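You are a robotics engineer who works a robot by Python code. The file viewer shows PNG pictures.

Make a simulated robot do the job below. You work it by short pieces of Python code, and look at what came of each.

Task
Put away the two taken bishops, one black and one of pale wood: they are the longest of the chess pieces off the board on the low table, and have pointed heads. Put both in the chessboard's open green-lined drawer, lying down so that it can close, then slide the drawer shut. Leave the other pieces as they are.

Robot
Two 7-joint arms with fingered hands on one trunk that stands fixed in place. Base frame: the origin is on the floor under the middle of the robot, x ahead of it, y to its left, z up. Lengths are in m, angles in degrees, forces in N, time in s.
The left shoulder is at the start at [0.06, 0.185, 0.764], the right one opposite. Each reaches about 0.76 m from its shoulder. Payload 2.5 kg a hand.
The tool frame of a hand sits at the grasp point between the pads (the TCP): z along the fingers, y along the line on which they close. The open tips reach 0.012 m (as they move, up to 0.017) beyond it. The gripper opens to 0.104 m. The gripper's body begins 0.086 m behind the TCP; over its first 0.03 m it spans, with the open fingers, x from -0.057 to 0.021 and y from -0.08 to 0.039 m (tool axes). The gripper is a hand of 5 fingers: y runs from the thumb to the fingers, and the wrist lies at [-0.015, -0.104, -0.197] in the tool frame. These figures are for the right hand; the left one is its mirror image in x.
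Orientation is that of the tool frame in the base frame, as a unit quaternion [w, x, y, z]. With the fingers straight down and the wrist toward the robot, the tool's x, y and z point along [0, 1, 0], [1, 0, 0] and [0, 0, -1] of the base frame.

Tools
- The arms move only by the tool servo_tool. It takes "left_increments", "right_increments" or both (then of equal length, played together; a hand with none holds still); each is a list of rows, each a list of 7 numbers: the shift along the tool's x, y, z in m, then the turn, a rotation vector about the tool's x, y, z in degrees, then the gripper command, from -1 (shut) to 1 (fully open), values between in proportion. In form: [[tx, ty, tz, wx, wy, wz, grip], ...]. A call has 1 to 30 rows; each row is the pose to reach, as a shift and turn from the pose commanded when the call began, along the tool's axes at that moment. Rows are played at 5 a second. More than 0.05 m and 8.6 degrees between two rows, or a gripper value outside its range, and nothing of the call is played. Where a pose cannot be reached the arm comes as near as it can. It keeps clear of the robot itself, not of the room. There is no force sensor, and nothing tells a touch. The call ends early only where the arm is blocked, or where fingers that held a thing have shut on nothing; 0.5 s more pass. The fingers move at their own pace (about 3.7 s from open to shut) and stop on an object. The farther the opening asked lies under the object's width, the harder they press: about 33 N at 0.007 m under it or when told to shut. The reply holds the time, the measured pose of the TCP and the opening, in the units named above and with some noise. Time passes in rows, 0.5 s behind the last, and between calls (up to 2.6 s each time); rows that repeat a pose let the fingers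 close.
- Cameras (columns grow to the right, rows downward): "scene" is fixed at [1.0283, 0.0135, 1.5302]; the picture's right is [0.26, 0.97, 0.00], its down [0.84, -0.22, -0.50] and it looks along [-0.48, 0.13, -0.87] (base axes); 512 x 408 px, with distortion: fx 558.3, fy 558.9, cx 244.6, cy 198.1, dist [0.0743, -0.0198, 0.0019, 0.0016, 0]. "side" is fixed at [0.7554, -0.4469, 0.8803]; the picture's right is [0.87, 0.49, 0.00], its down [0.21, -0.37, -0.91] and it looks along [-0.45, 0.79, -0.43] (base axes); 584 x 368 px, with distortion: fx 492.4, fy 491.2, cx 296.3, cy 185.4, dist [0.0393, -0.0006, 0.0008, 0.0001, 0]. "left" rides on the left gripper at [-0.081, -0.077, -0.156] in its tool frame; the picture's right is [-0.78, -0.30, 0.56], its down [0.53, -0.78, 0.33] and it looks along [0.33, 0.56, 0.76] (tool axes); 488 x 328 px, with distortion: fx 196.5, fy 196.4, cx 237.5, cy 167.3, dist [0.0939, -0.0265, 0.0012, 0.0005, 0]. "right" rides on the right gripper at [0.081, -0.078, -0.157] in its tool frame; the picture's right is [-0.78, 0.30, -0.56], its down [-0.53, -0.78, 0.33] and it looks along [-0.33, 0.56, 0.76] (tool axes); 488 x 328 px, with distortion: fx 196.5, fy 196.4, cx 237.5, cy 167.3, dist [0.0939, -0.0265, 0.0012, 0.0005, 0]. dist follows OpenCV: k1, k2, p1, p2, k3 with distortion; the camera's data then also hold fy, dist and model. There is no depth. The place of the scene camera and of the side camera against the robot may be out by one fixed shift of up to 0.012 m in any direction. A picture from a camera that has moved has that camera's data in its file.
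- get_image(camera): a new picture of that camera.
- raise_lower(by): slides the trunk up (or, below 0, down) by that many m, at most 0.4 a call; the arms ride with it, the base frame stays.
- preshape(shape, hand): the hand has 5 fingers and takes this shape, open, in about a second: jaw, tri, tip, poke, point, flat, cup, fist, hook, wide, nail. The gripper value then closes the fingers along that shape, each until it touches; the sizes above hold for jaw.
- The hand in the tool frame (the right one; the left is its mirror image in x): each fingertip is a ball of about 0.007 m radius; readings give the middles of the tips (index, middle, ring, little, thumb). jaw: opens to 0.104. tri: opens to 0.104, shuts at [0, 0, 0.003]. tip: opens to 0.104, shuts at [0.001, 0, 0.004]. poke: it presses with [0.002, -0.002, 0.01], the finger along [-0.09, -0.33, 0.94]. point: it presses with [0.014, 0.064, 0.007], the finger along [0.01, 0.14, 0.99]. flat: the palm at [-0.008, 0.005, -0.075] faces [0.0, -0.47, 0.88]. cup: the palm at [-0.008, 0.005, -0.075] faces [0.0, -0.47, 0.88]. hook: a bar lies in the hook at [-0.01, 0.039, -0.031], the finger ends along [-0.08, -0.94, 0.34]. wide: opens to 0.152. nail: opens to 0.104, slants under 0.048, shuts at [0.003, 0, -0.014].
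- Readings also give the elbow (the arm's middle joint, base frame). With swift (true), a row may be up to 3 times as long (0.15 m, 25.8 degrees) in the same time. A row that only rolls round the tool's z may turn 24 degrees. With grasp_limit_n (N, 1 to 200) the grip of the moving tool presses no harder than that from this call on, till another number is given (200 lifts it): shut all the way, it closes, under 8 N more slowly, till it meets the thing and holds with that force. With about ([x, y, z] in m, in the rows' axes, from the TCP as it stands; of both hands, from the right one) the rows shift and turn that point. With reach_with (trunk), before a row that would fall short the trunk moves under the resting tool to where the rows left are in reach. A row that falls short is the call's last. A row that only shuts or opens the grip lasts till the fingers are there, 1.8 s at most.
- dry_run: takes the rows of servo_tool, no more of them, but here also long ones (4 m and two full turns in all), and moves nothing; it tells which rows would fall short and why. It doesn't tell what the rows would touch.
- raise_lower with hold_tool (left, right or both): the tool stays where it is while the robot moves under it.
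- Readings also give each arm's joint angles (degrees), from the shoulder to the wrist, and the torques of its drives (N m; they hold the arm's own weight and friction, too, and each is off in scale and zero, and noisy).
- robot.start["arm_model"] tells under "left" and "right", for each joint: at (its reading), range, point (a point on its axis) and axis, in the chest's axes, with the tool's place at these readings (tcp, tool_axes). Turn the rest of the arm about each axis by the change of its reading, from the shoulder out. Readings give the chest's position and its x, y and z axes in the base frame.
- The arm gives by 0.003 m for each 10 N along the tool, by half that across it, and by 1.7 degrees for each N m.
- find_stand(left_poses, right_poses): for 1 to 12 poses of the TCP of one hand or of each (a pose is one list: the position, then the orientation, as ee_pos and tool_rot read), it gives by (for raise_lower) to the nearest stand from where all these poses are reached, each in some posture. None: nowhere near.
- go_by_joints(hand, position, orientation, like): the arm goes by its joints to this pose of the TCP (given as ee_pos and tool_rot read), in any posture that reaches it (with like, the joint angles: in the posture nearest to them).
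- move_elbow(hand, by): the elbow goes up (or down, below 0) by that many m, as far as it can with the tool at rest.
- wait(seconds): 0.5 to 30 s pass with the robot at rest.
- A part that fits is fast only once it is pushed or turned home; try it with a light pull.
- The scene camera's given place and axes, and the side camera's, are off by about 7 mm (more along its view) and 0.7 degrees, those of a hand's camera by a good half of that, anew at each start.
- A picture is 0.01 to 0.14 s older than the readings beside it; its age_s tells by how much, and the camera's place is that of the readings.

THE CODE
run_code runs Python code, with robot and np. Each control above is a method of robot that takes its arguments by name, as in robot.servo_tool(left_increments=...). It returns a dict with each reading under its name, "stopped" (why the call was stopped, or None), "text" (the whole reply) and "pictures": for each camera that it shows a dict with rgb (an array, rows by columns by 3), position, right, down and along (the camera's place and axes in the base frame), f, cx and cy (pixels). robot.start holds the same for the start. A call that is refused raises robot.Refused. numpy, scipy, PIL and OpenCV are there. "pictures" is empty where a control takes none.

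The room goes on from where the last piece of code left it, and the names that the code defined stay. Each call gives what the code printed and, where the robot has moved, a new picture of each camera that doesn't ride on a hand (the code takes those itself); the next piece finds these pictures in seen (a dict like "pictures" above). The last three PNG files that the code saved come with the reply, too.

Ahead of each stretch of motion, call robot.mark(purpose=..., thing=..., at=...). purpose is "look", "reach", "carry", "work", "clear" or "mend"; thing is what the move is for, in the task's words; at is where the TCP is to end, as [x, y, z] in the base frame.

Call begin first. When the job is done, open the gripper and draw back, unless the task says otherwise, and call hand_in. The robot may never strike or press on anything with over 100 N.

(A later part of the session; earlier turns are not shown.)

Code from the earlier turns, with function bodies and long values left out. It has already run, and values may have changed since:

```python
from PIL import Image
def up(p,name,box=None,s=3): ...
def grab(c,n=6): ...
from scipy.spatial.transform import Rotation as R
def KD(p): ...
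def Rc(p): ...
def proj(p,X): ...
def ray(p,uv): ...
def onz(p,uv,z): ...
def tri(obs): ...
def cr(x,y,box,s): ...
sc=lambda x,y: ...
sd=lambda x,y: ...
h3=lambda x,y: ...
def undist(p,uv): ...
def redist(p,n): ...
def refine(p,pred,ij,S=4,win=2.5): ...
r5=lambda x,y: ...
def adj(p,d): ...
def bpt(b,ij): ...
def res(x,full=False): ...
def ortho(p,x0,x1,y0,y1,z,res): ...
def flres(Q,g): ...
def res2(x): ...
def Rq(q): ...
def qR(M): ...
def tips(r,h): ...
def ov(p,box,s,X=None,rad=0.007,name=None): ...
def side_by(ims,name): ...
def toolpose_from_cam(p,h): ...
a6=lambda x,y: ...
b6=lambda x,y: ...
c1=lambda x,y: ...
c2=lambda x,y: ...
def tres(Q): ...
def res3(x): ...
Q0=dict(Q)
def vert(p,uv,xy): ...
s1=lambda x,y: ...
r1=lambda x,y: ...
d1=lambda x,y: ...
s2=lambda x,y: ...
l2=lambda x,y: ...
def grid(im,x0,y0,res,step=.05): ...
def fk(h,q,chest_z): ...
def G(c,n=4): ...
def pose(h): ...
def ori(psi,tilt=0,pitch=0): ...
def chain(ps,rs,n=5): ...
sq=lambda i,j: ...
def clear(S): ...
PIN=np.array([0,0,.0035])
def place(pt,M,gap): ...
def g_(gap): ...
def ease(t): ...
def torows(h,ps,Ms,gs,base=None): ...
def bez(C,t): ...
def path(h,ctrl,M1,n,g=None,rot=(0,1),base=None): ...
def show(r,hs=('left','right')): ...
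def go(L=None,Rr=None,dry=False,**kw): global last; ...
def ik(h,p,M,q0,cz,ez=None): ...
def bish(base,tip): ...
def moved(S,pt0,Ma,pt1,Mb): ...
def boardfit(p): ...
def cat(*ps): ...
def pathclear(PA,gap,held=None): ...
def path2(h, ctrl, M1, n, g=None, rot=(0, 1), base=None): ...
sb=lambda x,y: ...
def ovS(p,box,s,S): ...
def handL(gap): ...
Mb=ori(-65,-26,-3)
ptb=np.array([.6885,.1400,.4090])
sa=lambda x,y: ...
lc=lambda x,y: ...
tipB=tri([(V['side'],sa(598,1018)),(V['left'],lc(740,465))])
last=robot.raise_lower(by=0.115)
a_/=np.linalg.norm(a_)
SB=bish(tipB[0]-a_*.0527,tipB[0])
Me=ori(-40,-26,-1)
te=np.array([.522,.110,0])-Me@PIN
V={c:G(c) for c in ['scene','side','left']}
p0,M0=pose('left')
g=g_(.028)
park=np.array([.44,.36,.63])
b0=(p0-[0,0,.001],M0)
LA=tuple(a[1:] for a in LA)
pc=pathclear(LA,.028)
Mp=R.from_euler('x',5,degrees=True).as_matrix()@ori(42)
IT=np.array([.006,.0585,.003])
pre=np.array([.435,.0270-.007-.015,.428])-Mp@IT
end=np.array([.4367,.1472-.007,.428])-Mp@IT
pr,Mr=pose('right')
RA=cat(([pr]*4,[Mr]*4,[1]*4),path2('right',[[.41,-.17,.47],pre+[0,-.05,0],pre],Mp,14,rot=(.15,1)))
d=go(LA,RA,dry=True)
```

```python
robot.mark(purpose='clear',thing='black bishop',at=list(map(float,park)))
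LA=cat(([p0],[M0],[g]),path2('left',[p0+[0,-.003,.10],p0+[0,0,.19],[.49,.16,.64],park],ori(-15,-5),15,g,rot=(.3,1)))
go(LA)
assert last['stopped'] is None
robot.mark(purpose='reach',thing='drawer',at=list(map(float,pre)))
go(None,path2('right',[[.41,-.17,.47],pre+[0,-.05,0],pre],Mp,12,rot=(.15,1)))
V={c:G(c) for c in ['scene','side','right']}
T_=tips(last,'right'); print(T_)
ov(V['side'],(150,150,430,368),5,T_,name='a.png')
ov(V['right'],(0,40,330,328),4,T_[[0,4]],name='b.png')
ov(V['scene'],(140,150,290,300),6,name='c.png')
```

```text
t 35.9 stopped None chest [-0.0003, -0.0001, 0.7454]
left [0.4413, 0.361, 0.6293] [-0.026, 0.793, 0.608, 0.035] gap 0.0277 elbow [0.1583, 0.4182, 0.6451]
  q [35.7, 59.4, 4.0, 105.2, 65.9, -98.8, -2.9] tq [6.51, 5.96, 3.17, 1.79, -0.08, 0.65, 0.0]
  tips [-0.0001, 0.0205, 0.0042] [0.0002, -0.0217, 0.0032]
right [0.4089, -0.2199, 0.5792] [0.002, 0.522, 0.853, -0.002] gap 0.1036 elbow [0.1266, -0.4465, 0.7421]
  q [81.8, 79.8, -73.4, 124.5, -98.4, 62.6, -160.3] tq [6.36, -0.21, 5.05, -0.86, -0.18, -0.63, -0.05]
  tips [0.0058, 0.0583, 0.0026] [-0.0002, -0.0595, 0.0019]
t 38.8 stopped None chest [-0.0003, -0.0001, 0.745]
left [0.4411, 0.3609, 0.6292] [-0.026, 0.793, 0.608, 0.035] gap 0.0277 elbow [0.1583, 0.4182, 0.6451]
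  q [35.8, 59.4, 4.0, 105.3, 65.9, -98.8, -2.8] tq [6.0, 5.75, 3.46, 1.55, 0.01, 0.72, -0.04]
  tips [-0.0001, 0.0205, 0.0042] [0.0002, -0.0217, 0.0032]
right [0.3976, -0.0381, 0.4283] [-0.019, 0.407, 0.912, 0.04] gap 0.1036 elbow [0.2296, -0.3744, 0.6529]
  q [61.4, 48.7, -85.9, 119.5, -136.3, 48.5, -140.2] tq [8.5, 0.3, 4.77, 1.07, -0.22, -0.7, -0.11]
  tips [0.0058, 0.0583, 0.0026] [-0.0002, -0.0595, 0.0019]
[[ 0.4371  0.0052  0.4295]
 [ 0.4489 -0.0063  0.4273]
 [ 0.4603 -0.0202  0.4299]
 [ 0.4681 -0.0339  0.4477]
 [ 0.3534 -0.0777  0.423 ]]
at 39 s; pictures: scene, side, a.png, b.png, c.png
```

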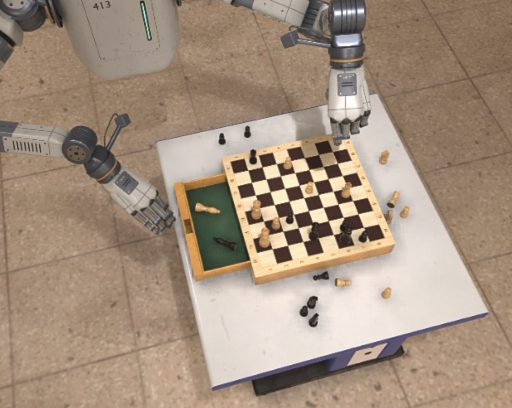

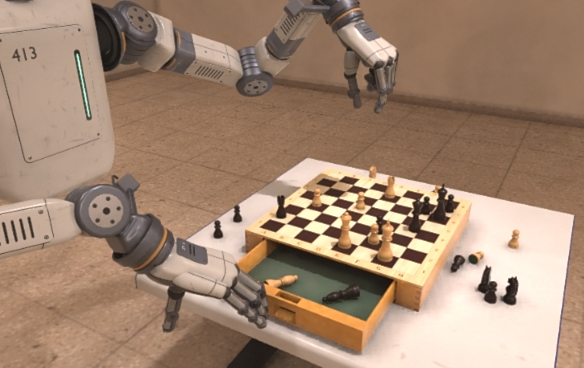

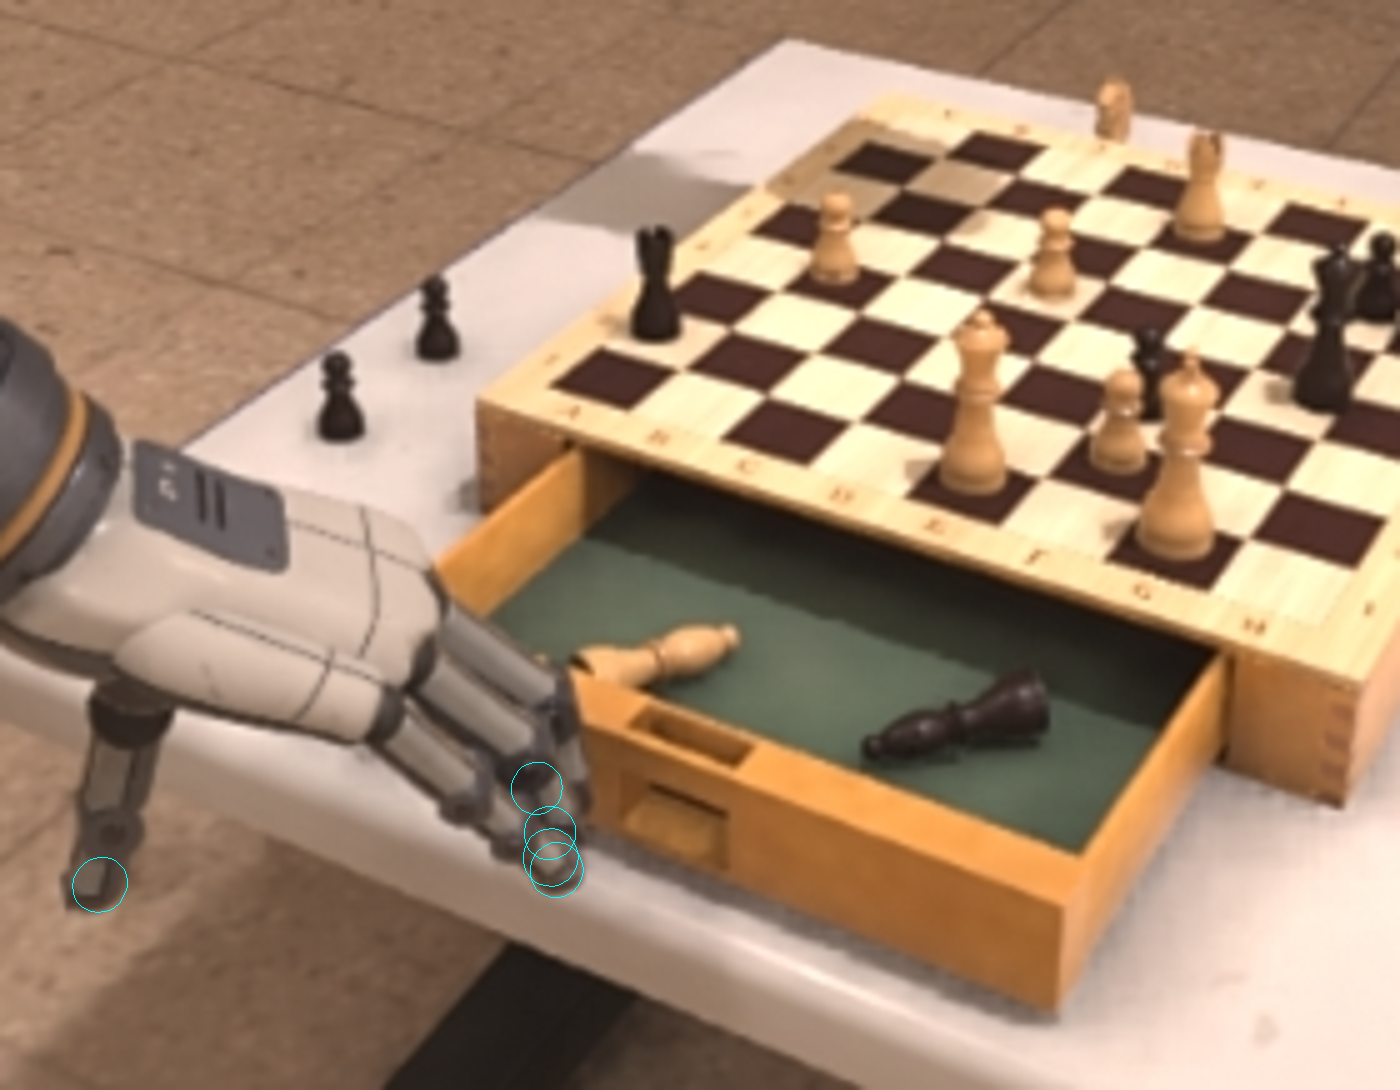

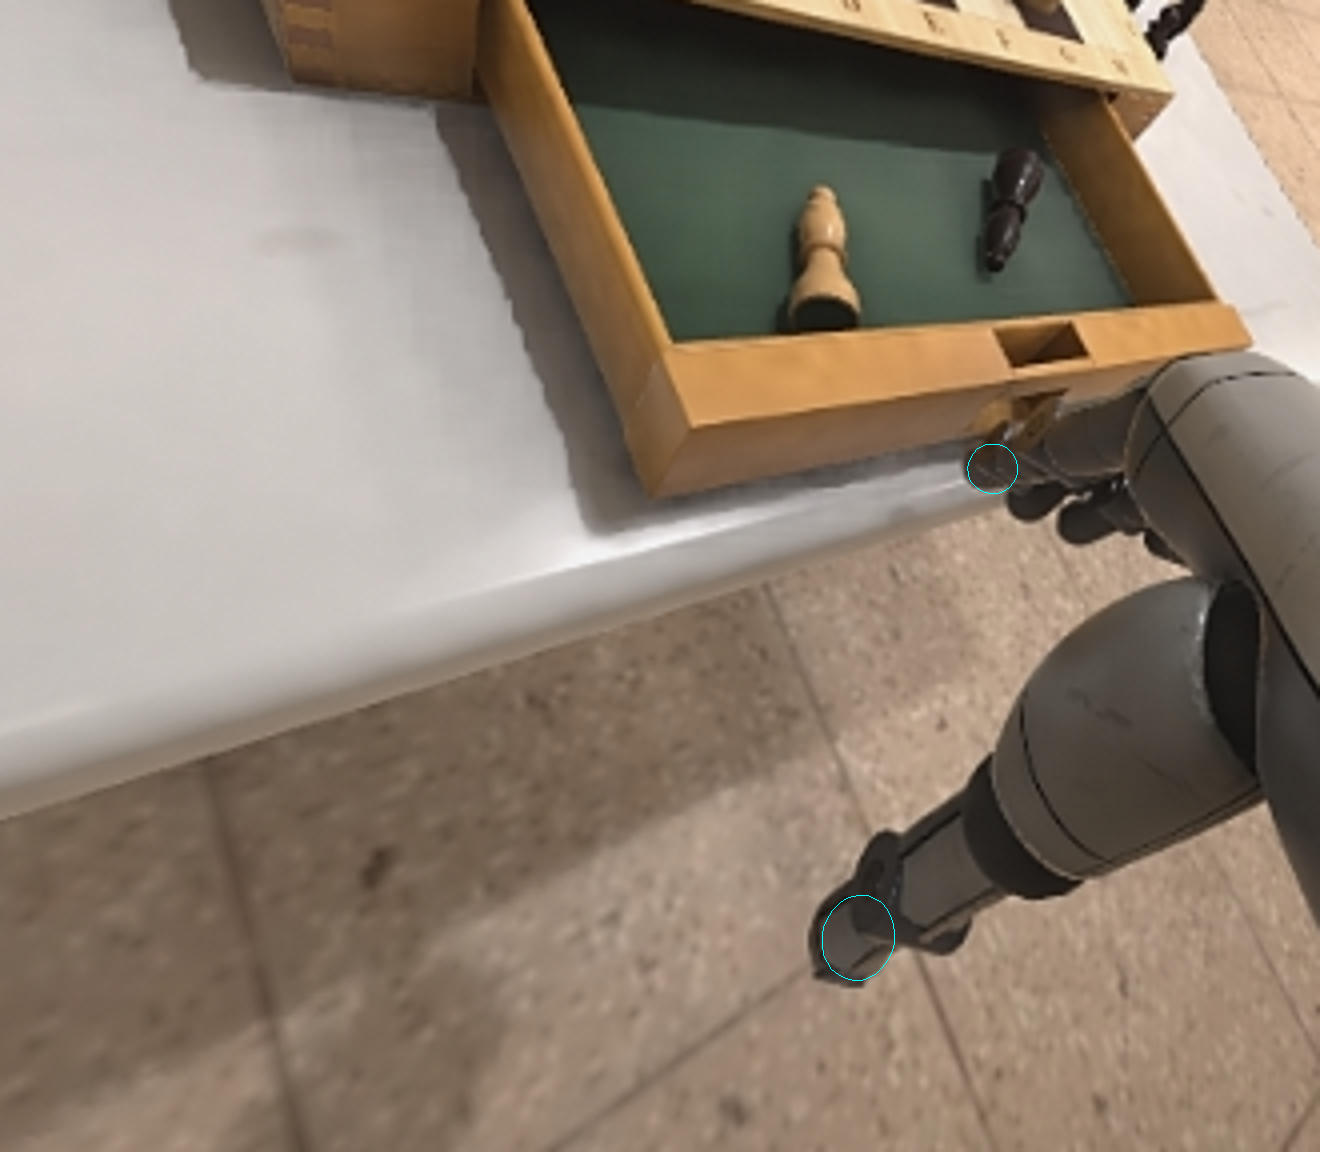

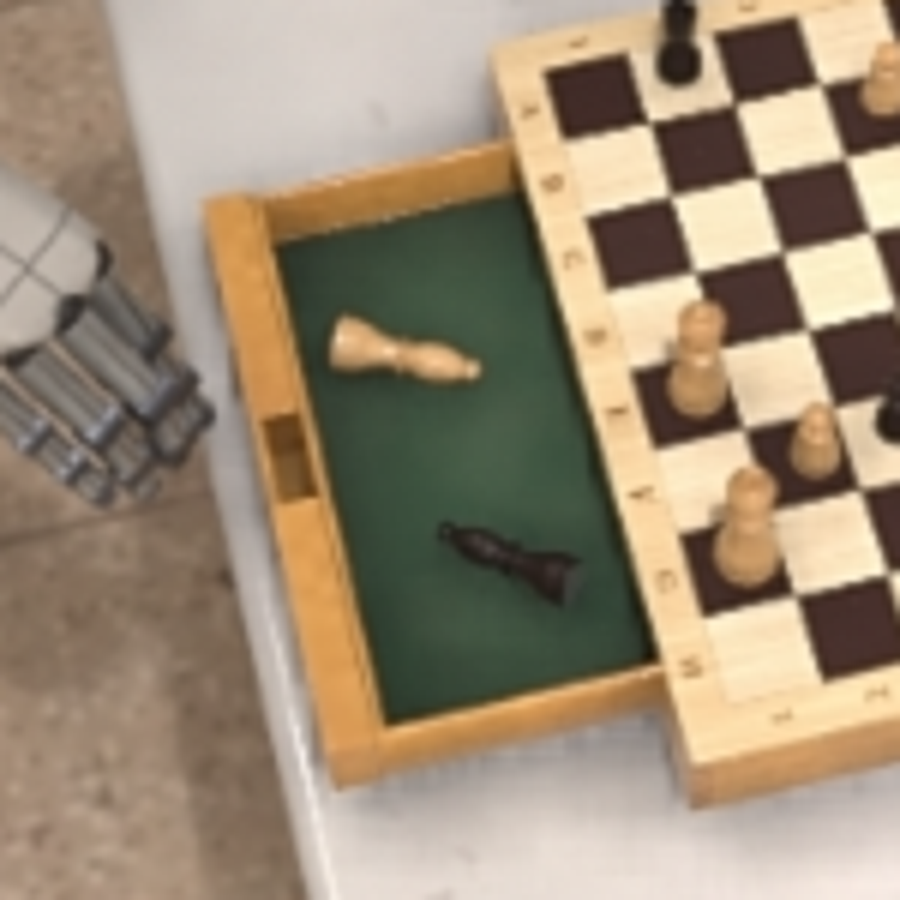

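```python
sa=lambda x,y:cr(x,y,(150,150),5)
def ony(p,uv,y):
    d=ray(p,uv); return p['position']+d*(y-p['position'][1])/d[1]
print(ony(V['side'],sa(565,440),.1485),ony(V['side'],sa(1231,652),.145),ony(V['side'],sa(476,399),.149),ony(V['side'],sa(1361,683),.1443))
pr,Mr=pose('right')
end=np.array([.4382,.1472-.007,.428])-Mp@IT
robot.mark(purpose='work',thing='drawer',at=list(map(float,end)))
go(None,path('right',[end-[0,.013,0]],Mp,16))
V={c:G(c) for c in ['scene','side','right']}
T_=tips(last,'right'); print(T_[0]); print(boardfit(V['scene']),boardfit(V['side']))
ov(V['side'],(220,170,440,340),6,name='a.png')
ov(V['right'],(60,40,360,240),5,T_[[0]],name='b.png')
ov(V['scene'],(170,150,290,300),6,name='c.png')
```

```text
[0.3533 0.1485 0.4401] [0.5871 0.145  0.4407] [0.3169 0.149  0.4452] [0.6253 0.1443 0.4444]
t 42.2 stopped None chest [-0.0003, -0.0001, 0.745]
left [0.4411, 0.3609, 0.6292] [-0.026, 0.793, 0.608, 0.035] gap 0.0277 elbow [0.1583, 0.4182, 0.6451]
  q [35.8, 59.4, 4.0, 105.3, 65.9, -98.8, -2.8] tq [5.93, 5.6, 3.46, 1.56, 0.01, 0.71, -0.05]
  tips [-0.0001, 0.0205, 0.0042] [0.0002, -0.0217, 0.0032]
right [0.3975, 0.0835, 0.4262] [-0.019, 0.407, 0.913, 0.039] gap 0.1037 elbow [0.2849, -0.2678, 0.6216]
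  q [61.1, 22.9, -85.9, 108.0, -144.4, 59.9, -129.7] tq [9.19, -1.62, 5.0, 1.76, -0.53, -0.64, -0.04]
  tips [0.0053, 0.0587, 0.0039] [-0.0002, -0.0595, 0.0019]
[0.4376 0.1269 0.4259]
(37, array([-0.0002,  0.0002, -0.0004,  0.0001]), np.float64(0.20421306799454442)) (24, array([ 0.0002, -0.0005,  0.0002, -0.0001]), np.float64(0.27122823441490596))
at 42 s; pictures: scene, side, a.png, b.png, c.png
```

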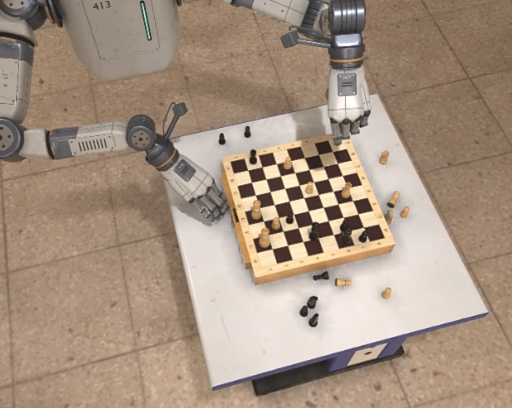

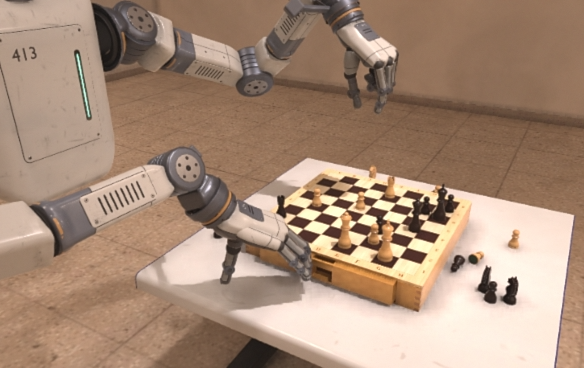

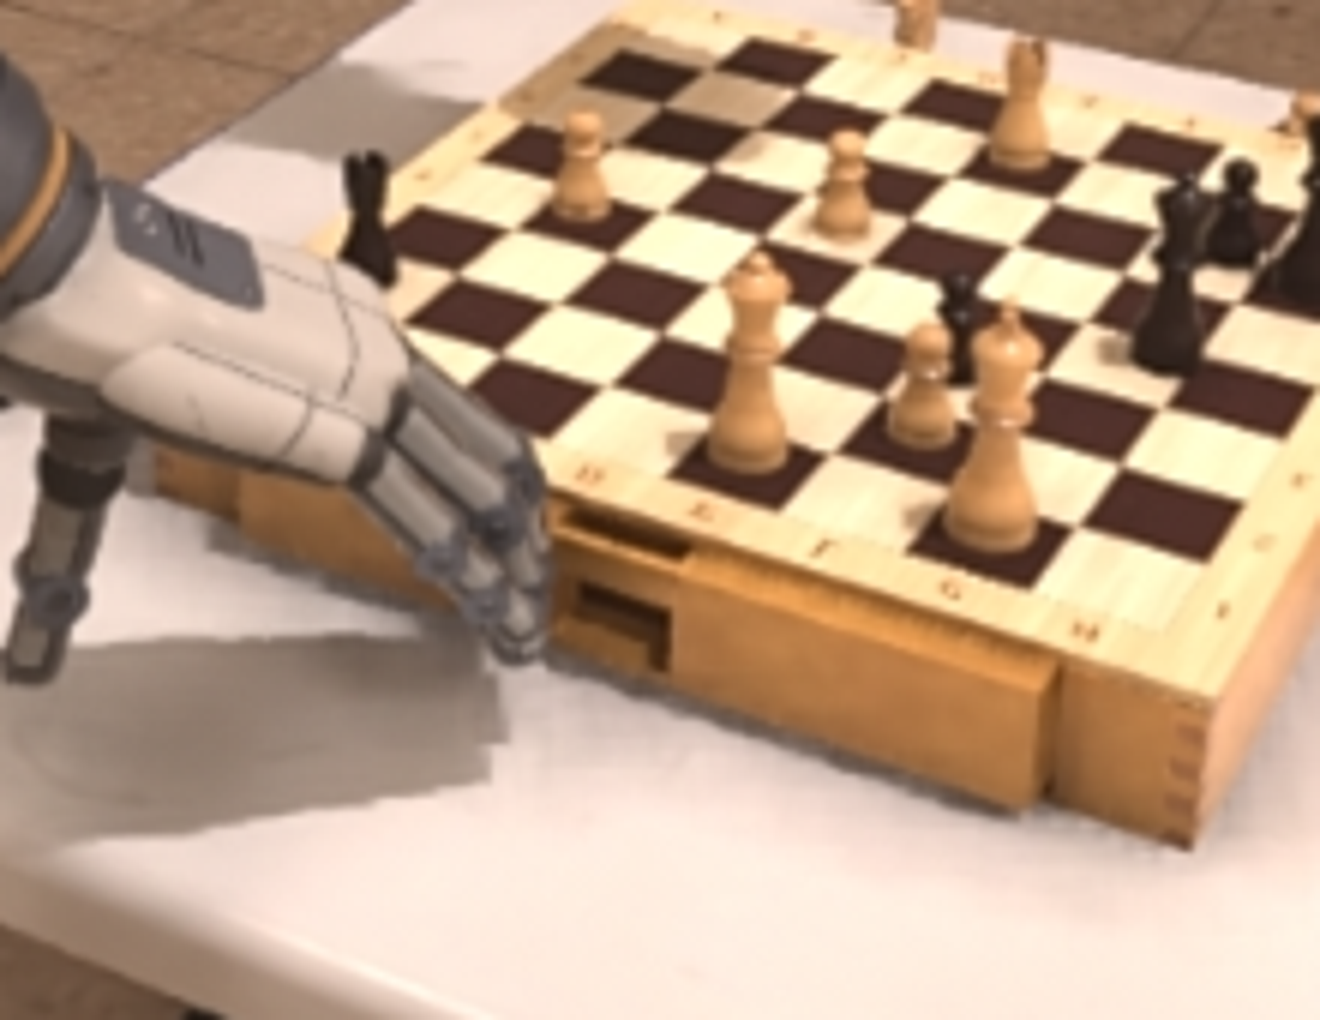

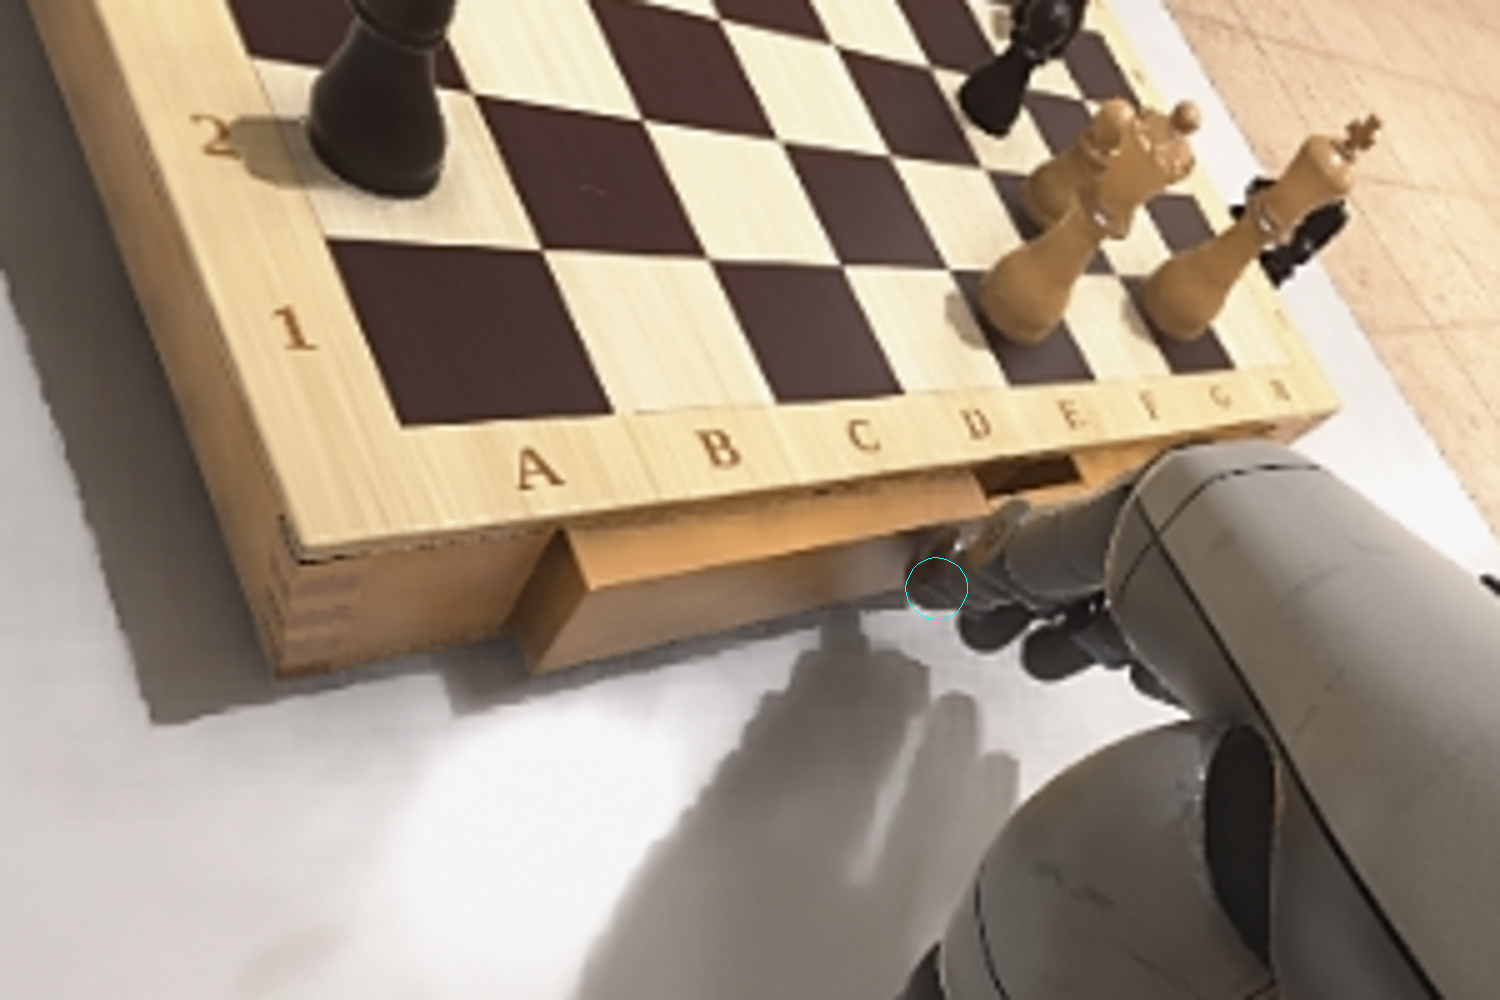

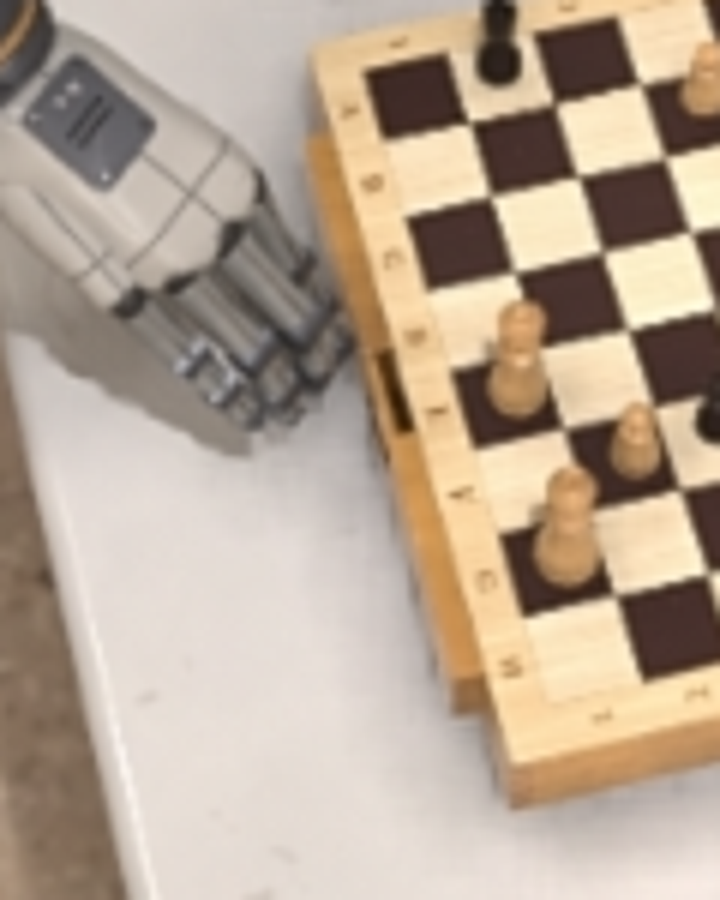

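```python
rc=lambda x,y:cr(x,y,(60,40),5); sa=lambda x,y:cr(x,y,(220,170),6)
print(boardfit(V['right']))
print('top',onz(V['right'],rc(591,589),.4395),onz(V['right'],rc(564,530),.4395))
print('bottom',onz(V['right'],rc(532,676),.4035),onz(V['right'],rc(508,625),.4035))
print('side',onz(V['side'],sa(1039,690),.4395),onz(V['side'],sa(1060,657),.4395))
```

```text
(23, array([-0.0009,  0.0016, -0.0007,  0.    ]), np.float64(0.28023139347087067))
top [0.3537 0.1377 0.4395] [0.3535 0.1489 0.4395]
bottom [0.3533 0.1374 0.4035] [0.3528 0.1486 0.4035]
side [0.5866 0.1338 0.4395] [0.5865 0.1491 0.4395]
at 42 s; pictures: none, as the robot has not moved
```

```python
pr,Mr=pose('right')
go(None,path('right',[pr+[.0002,.0128,0]],Mr,5))
V={c:G(c) for c in ['scene','side','right']}
T_=tips(last,'right'); print(T_[0]); print(boardfit(V['scene']),boardfit(V['side']))
ov(V['side'],(290,230,440,330),9,name='a.png')
ov(V['right'],(90,100,290,200),7,name='b.png')
```

```text
t 43.7 stopped None chest [-0.0003, -0.0001, 0.745]
left [0.4411, 0.3608, 0.6292] [-0.026, 0.793, 0.608, 0.035] gap 0.0277 elbow [0.1583, 0.4182, 0.6451]
  q [35.7, 59.4, 4.0, 105.3, 65.9, -98.8, -2.8] tq [5.98, 5.76, 3.44, 1.55, 0.01, 0.7, -0.05]
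  tips [-0.0001, 0.0205, 0.0042] [0.0002, -0.0217, 0.0032]
right [0.3993, 0.0957, 0.4287] [-0.019, 0.407, 0.912, 0.04] gap 0.1015 elbow [0.2882, -0.2605, 0.619]
  q [61.3, 20.3, -85.9, 106.1, -144.9, 60.5, -129.0] tq [8.49, -2.94, 4.84, 2.01, -0.39, -0.9, -0.04]
  tips [0.0053, 0.0592, 0.0017] [-0.0002, -0.0595, 0.0019]
[0.4398 0.1392 0.4308]
(37, array([-0.0002,  0.0002, -0.0004,  0.0001]), np.float64(0.20723706524267982)) (23, array([ 0.0002, -0.0005,  0.0003, -0.0001]), np.float64(0.28188986627131385))
at 44 s; pictures: scene, side, a.png, b.png
```

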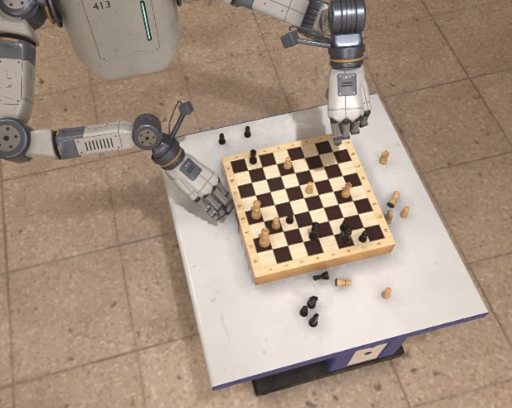

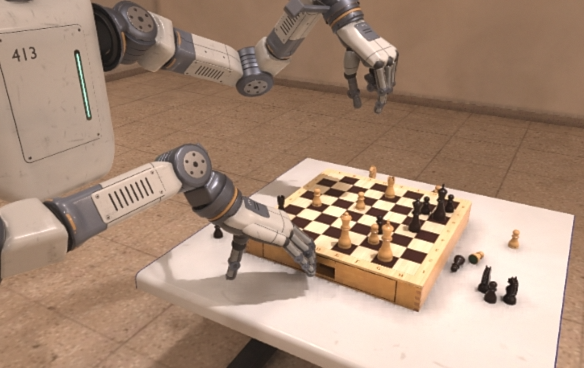

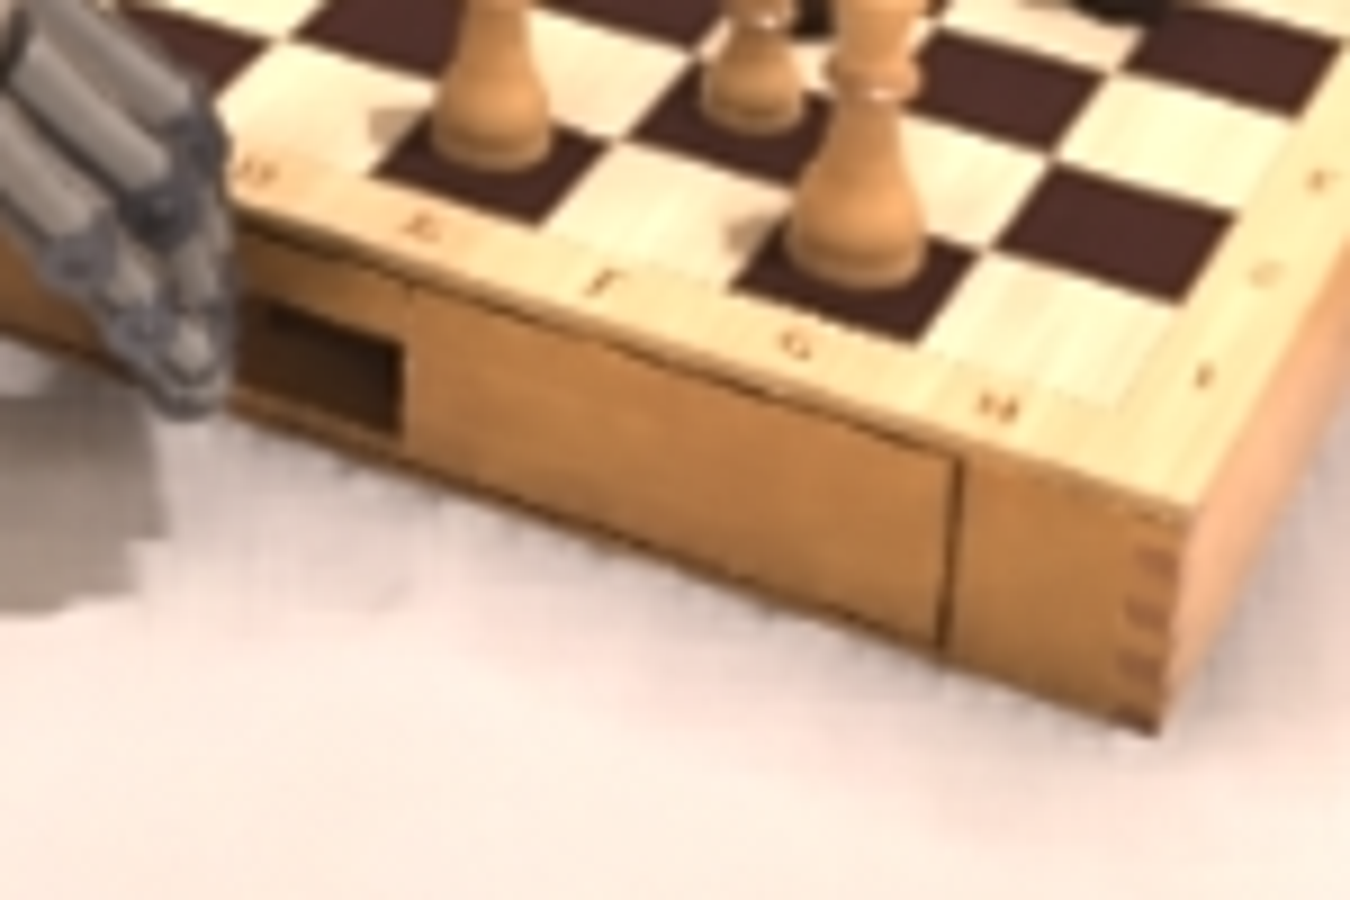

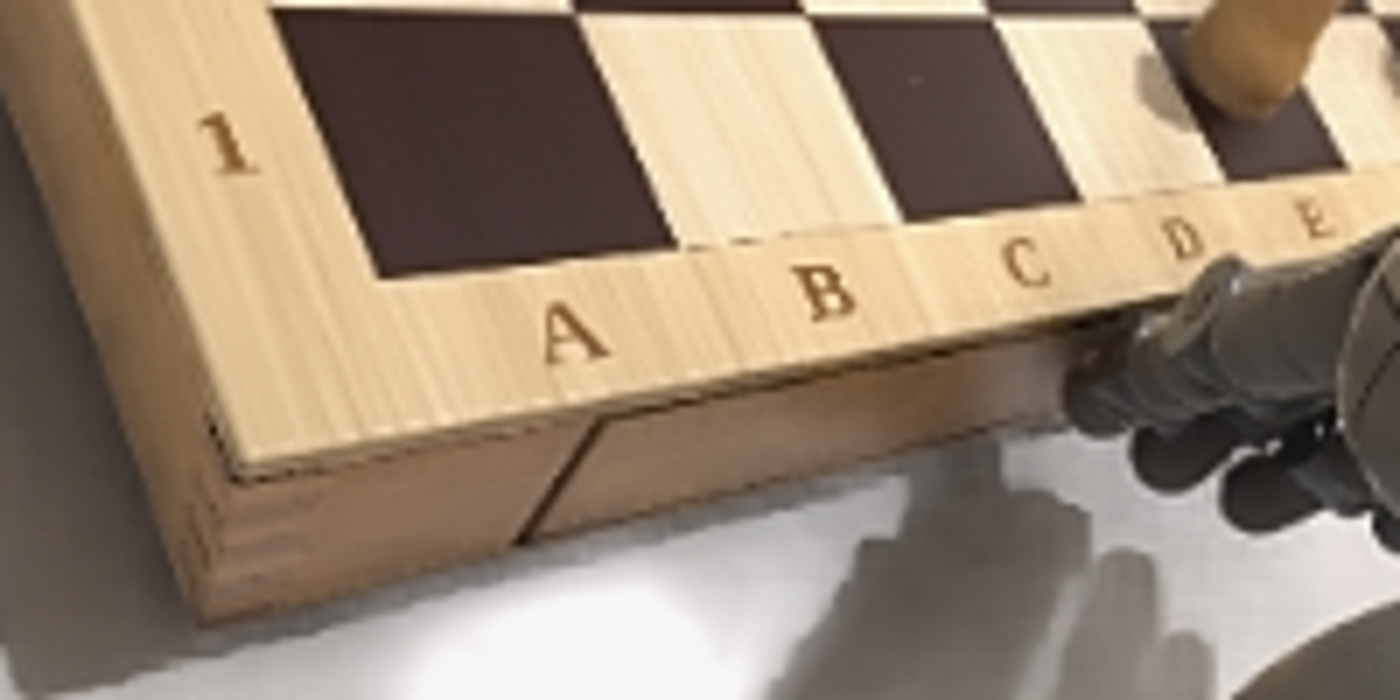

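```python
pr,Mr=pose('right'); pl,Ml=pose('left')
fin=np.array([.40,-.08,.58])
robot.mark(purpose='clear',thing='drawer',at=list(map(float,fin)))
go(([pl]*12,[Ml]*12,[1.]*12),path2('right',[pr+[0,-.06,.005],[.40,-.04,.50],fin],ori(25),12,1.,rot=(.25,1)),grasp_limit_n=200)
V={c:G(c) for c in ['scene','side']}
print(boardfit(V['scene']))
side_by([ov(Q0['scene'],(160,100,440,350),3),ov(V['scene'],(160,100,440,350),3)],'a.png')
ov(V['side'],(180,130,560,368),4,name='b.png')
a=Q0['scene']['rgb'].astype(float); b=V['scene']['rgb'].astype(float); b*=np.median(a/(b+1e-3))
Image.fromarray(np.clip(np.abs(a-b)*3,0,255).astype(np.uint8)).crop((160,100,440,350)).resize((840,750)).save('c.png')
```

```text
t 46.6 stopped None chest [-0.0003, -0.0001, 0.745]
left [0.4411, 0.3609, 0.6292] [-0.026, 0.793, 0.608, 0.035] gap 0.0901 elbow [0.1583, 0.4182, 0.6451]
  q [35.8, 59.4, 4.0, 105.3, 65.9, -98.8, -2.8] tq [6.1, 5.8, 3.45, 1.51, 0.02, 0.71, -0.05]
  tips [-0.0007, 0.058, 0.002] [0.0002, -0.059, 0.0]
right [0.3989, -0.0794, 0.5796] [0.003, 0.536, 0.844, 0.0] gap 0.1026 elbow [0.2425, -0.3823, 0.7183]
  q [80.3, 50.9, -71.3, 131.0, -117.2, 80.1, -126.6] tq [8.3, -0.12, 4.73, -0.72, -0.48, -0.41, -0.12]
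  tips [0.0058, 0.0591, 0.0029] [-0.0002, -0.0595, 0.0019]
(34, array([-0.0003,  0.0002, -0.0005, -0.0001]), np.float64(0.1999036734010815))
at 47 s; pictures: scene, side, a.png, b.png, c.png
```

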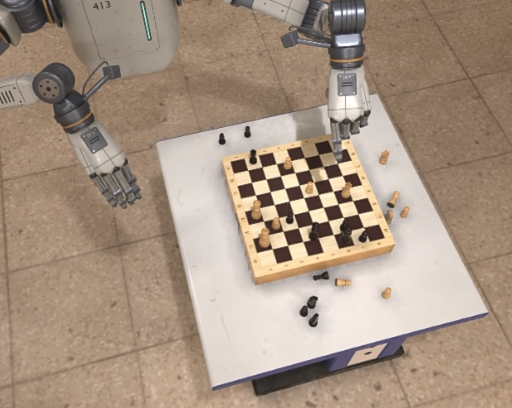

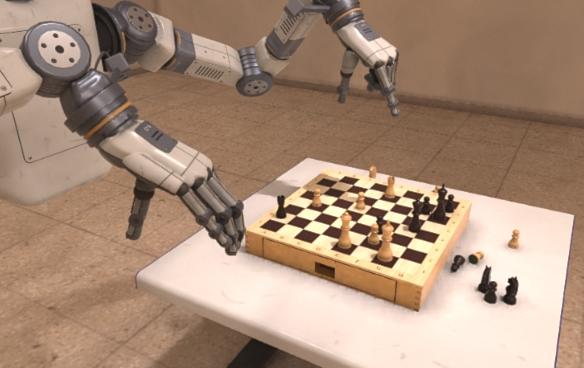

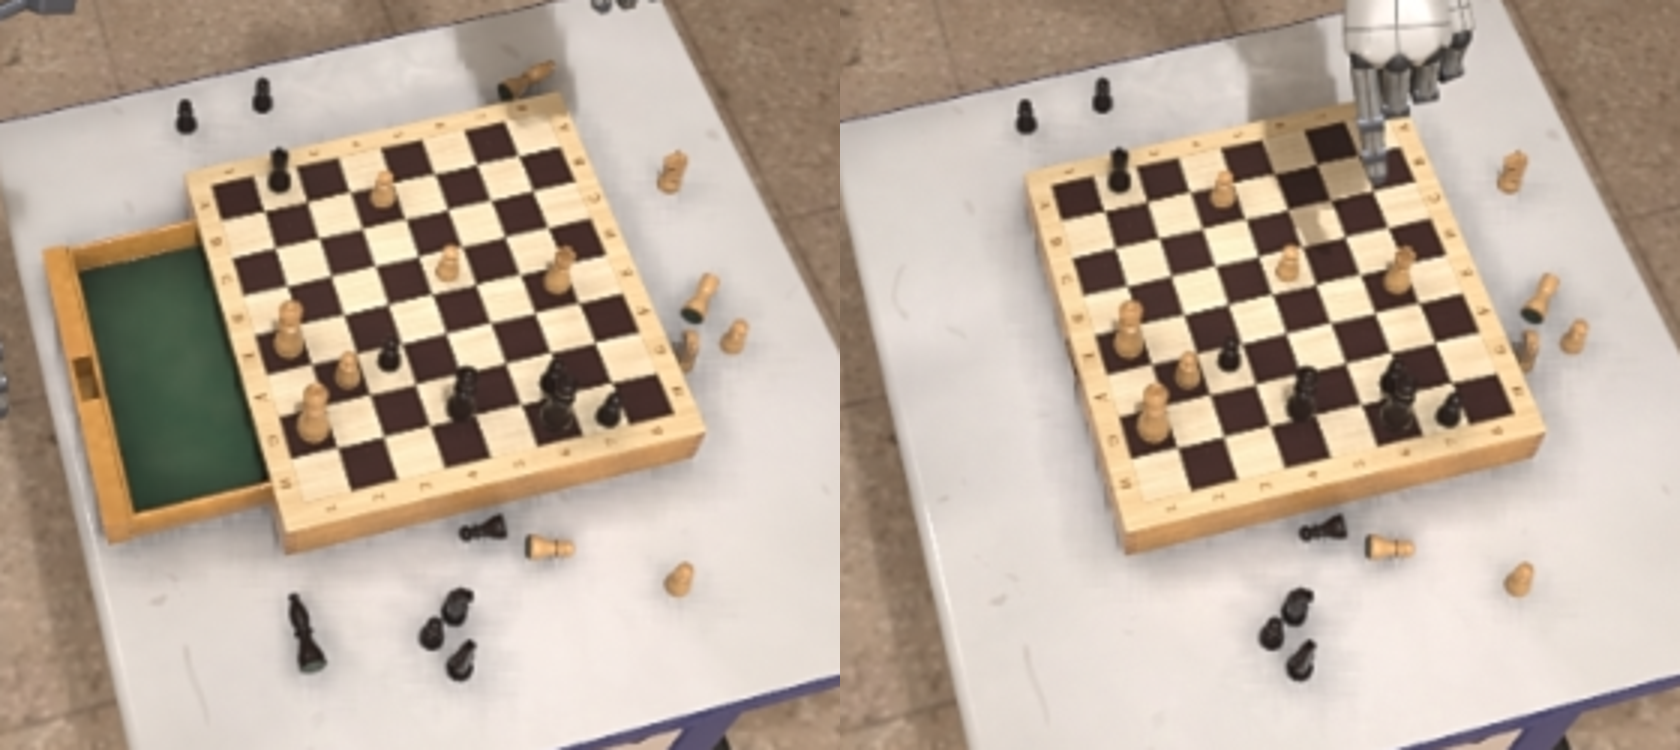

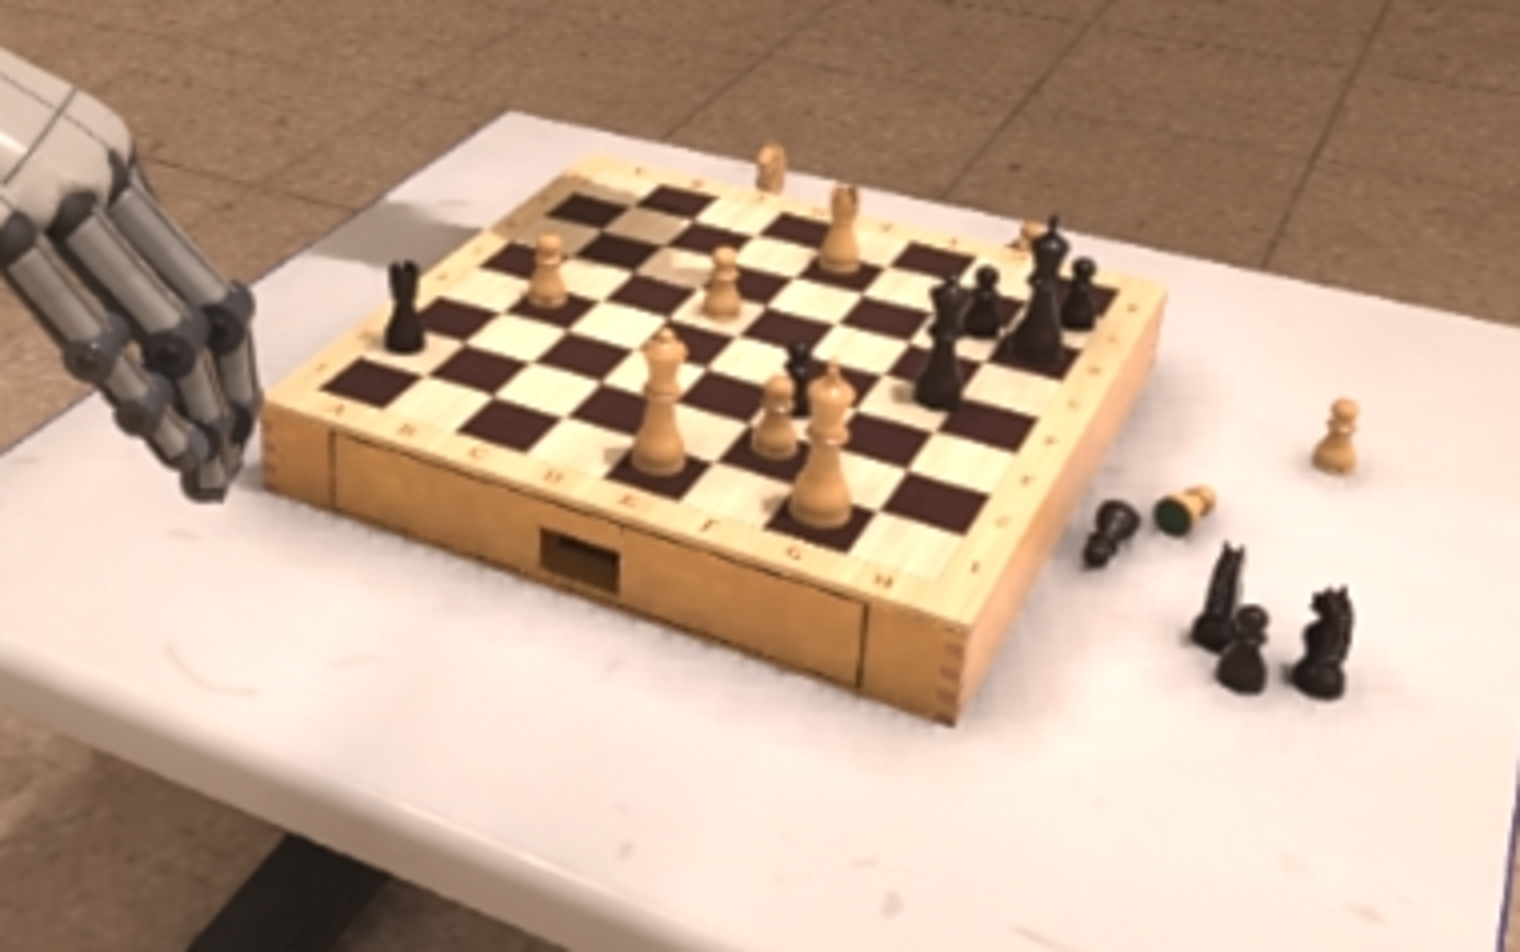

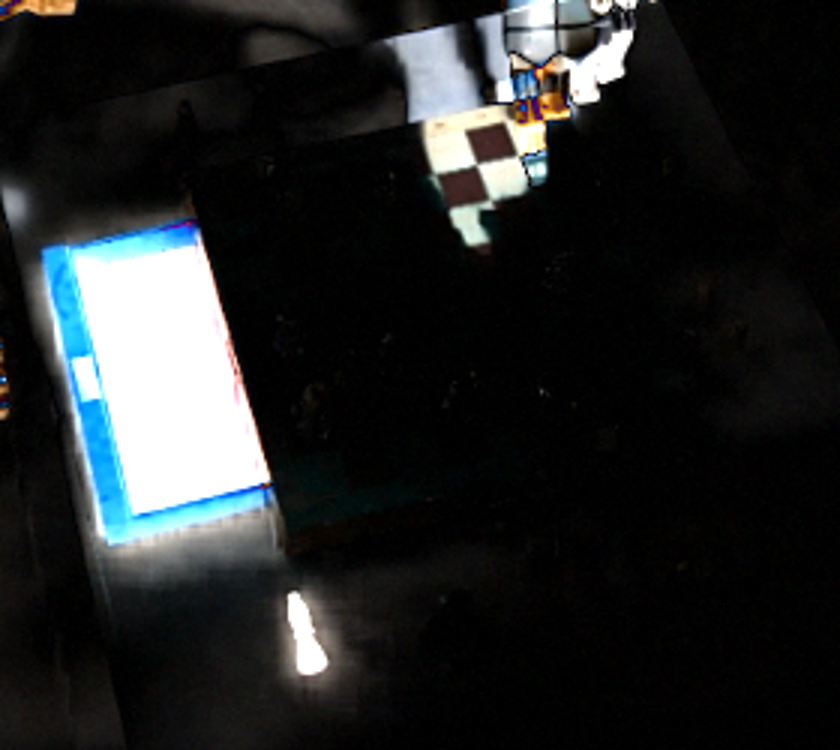

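Request:
hand_in()

```text
Handed in.
```

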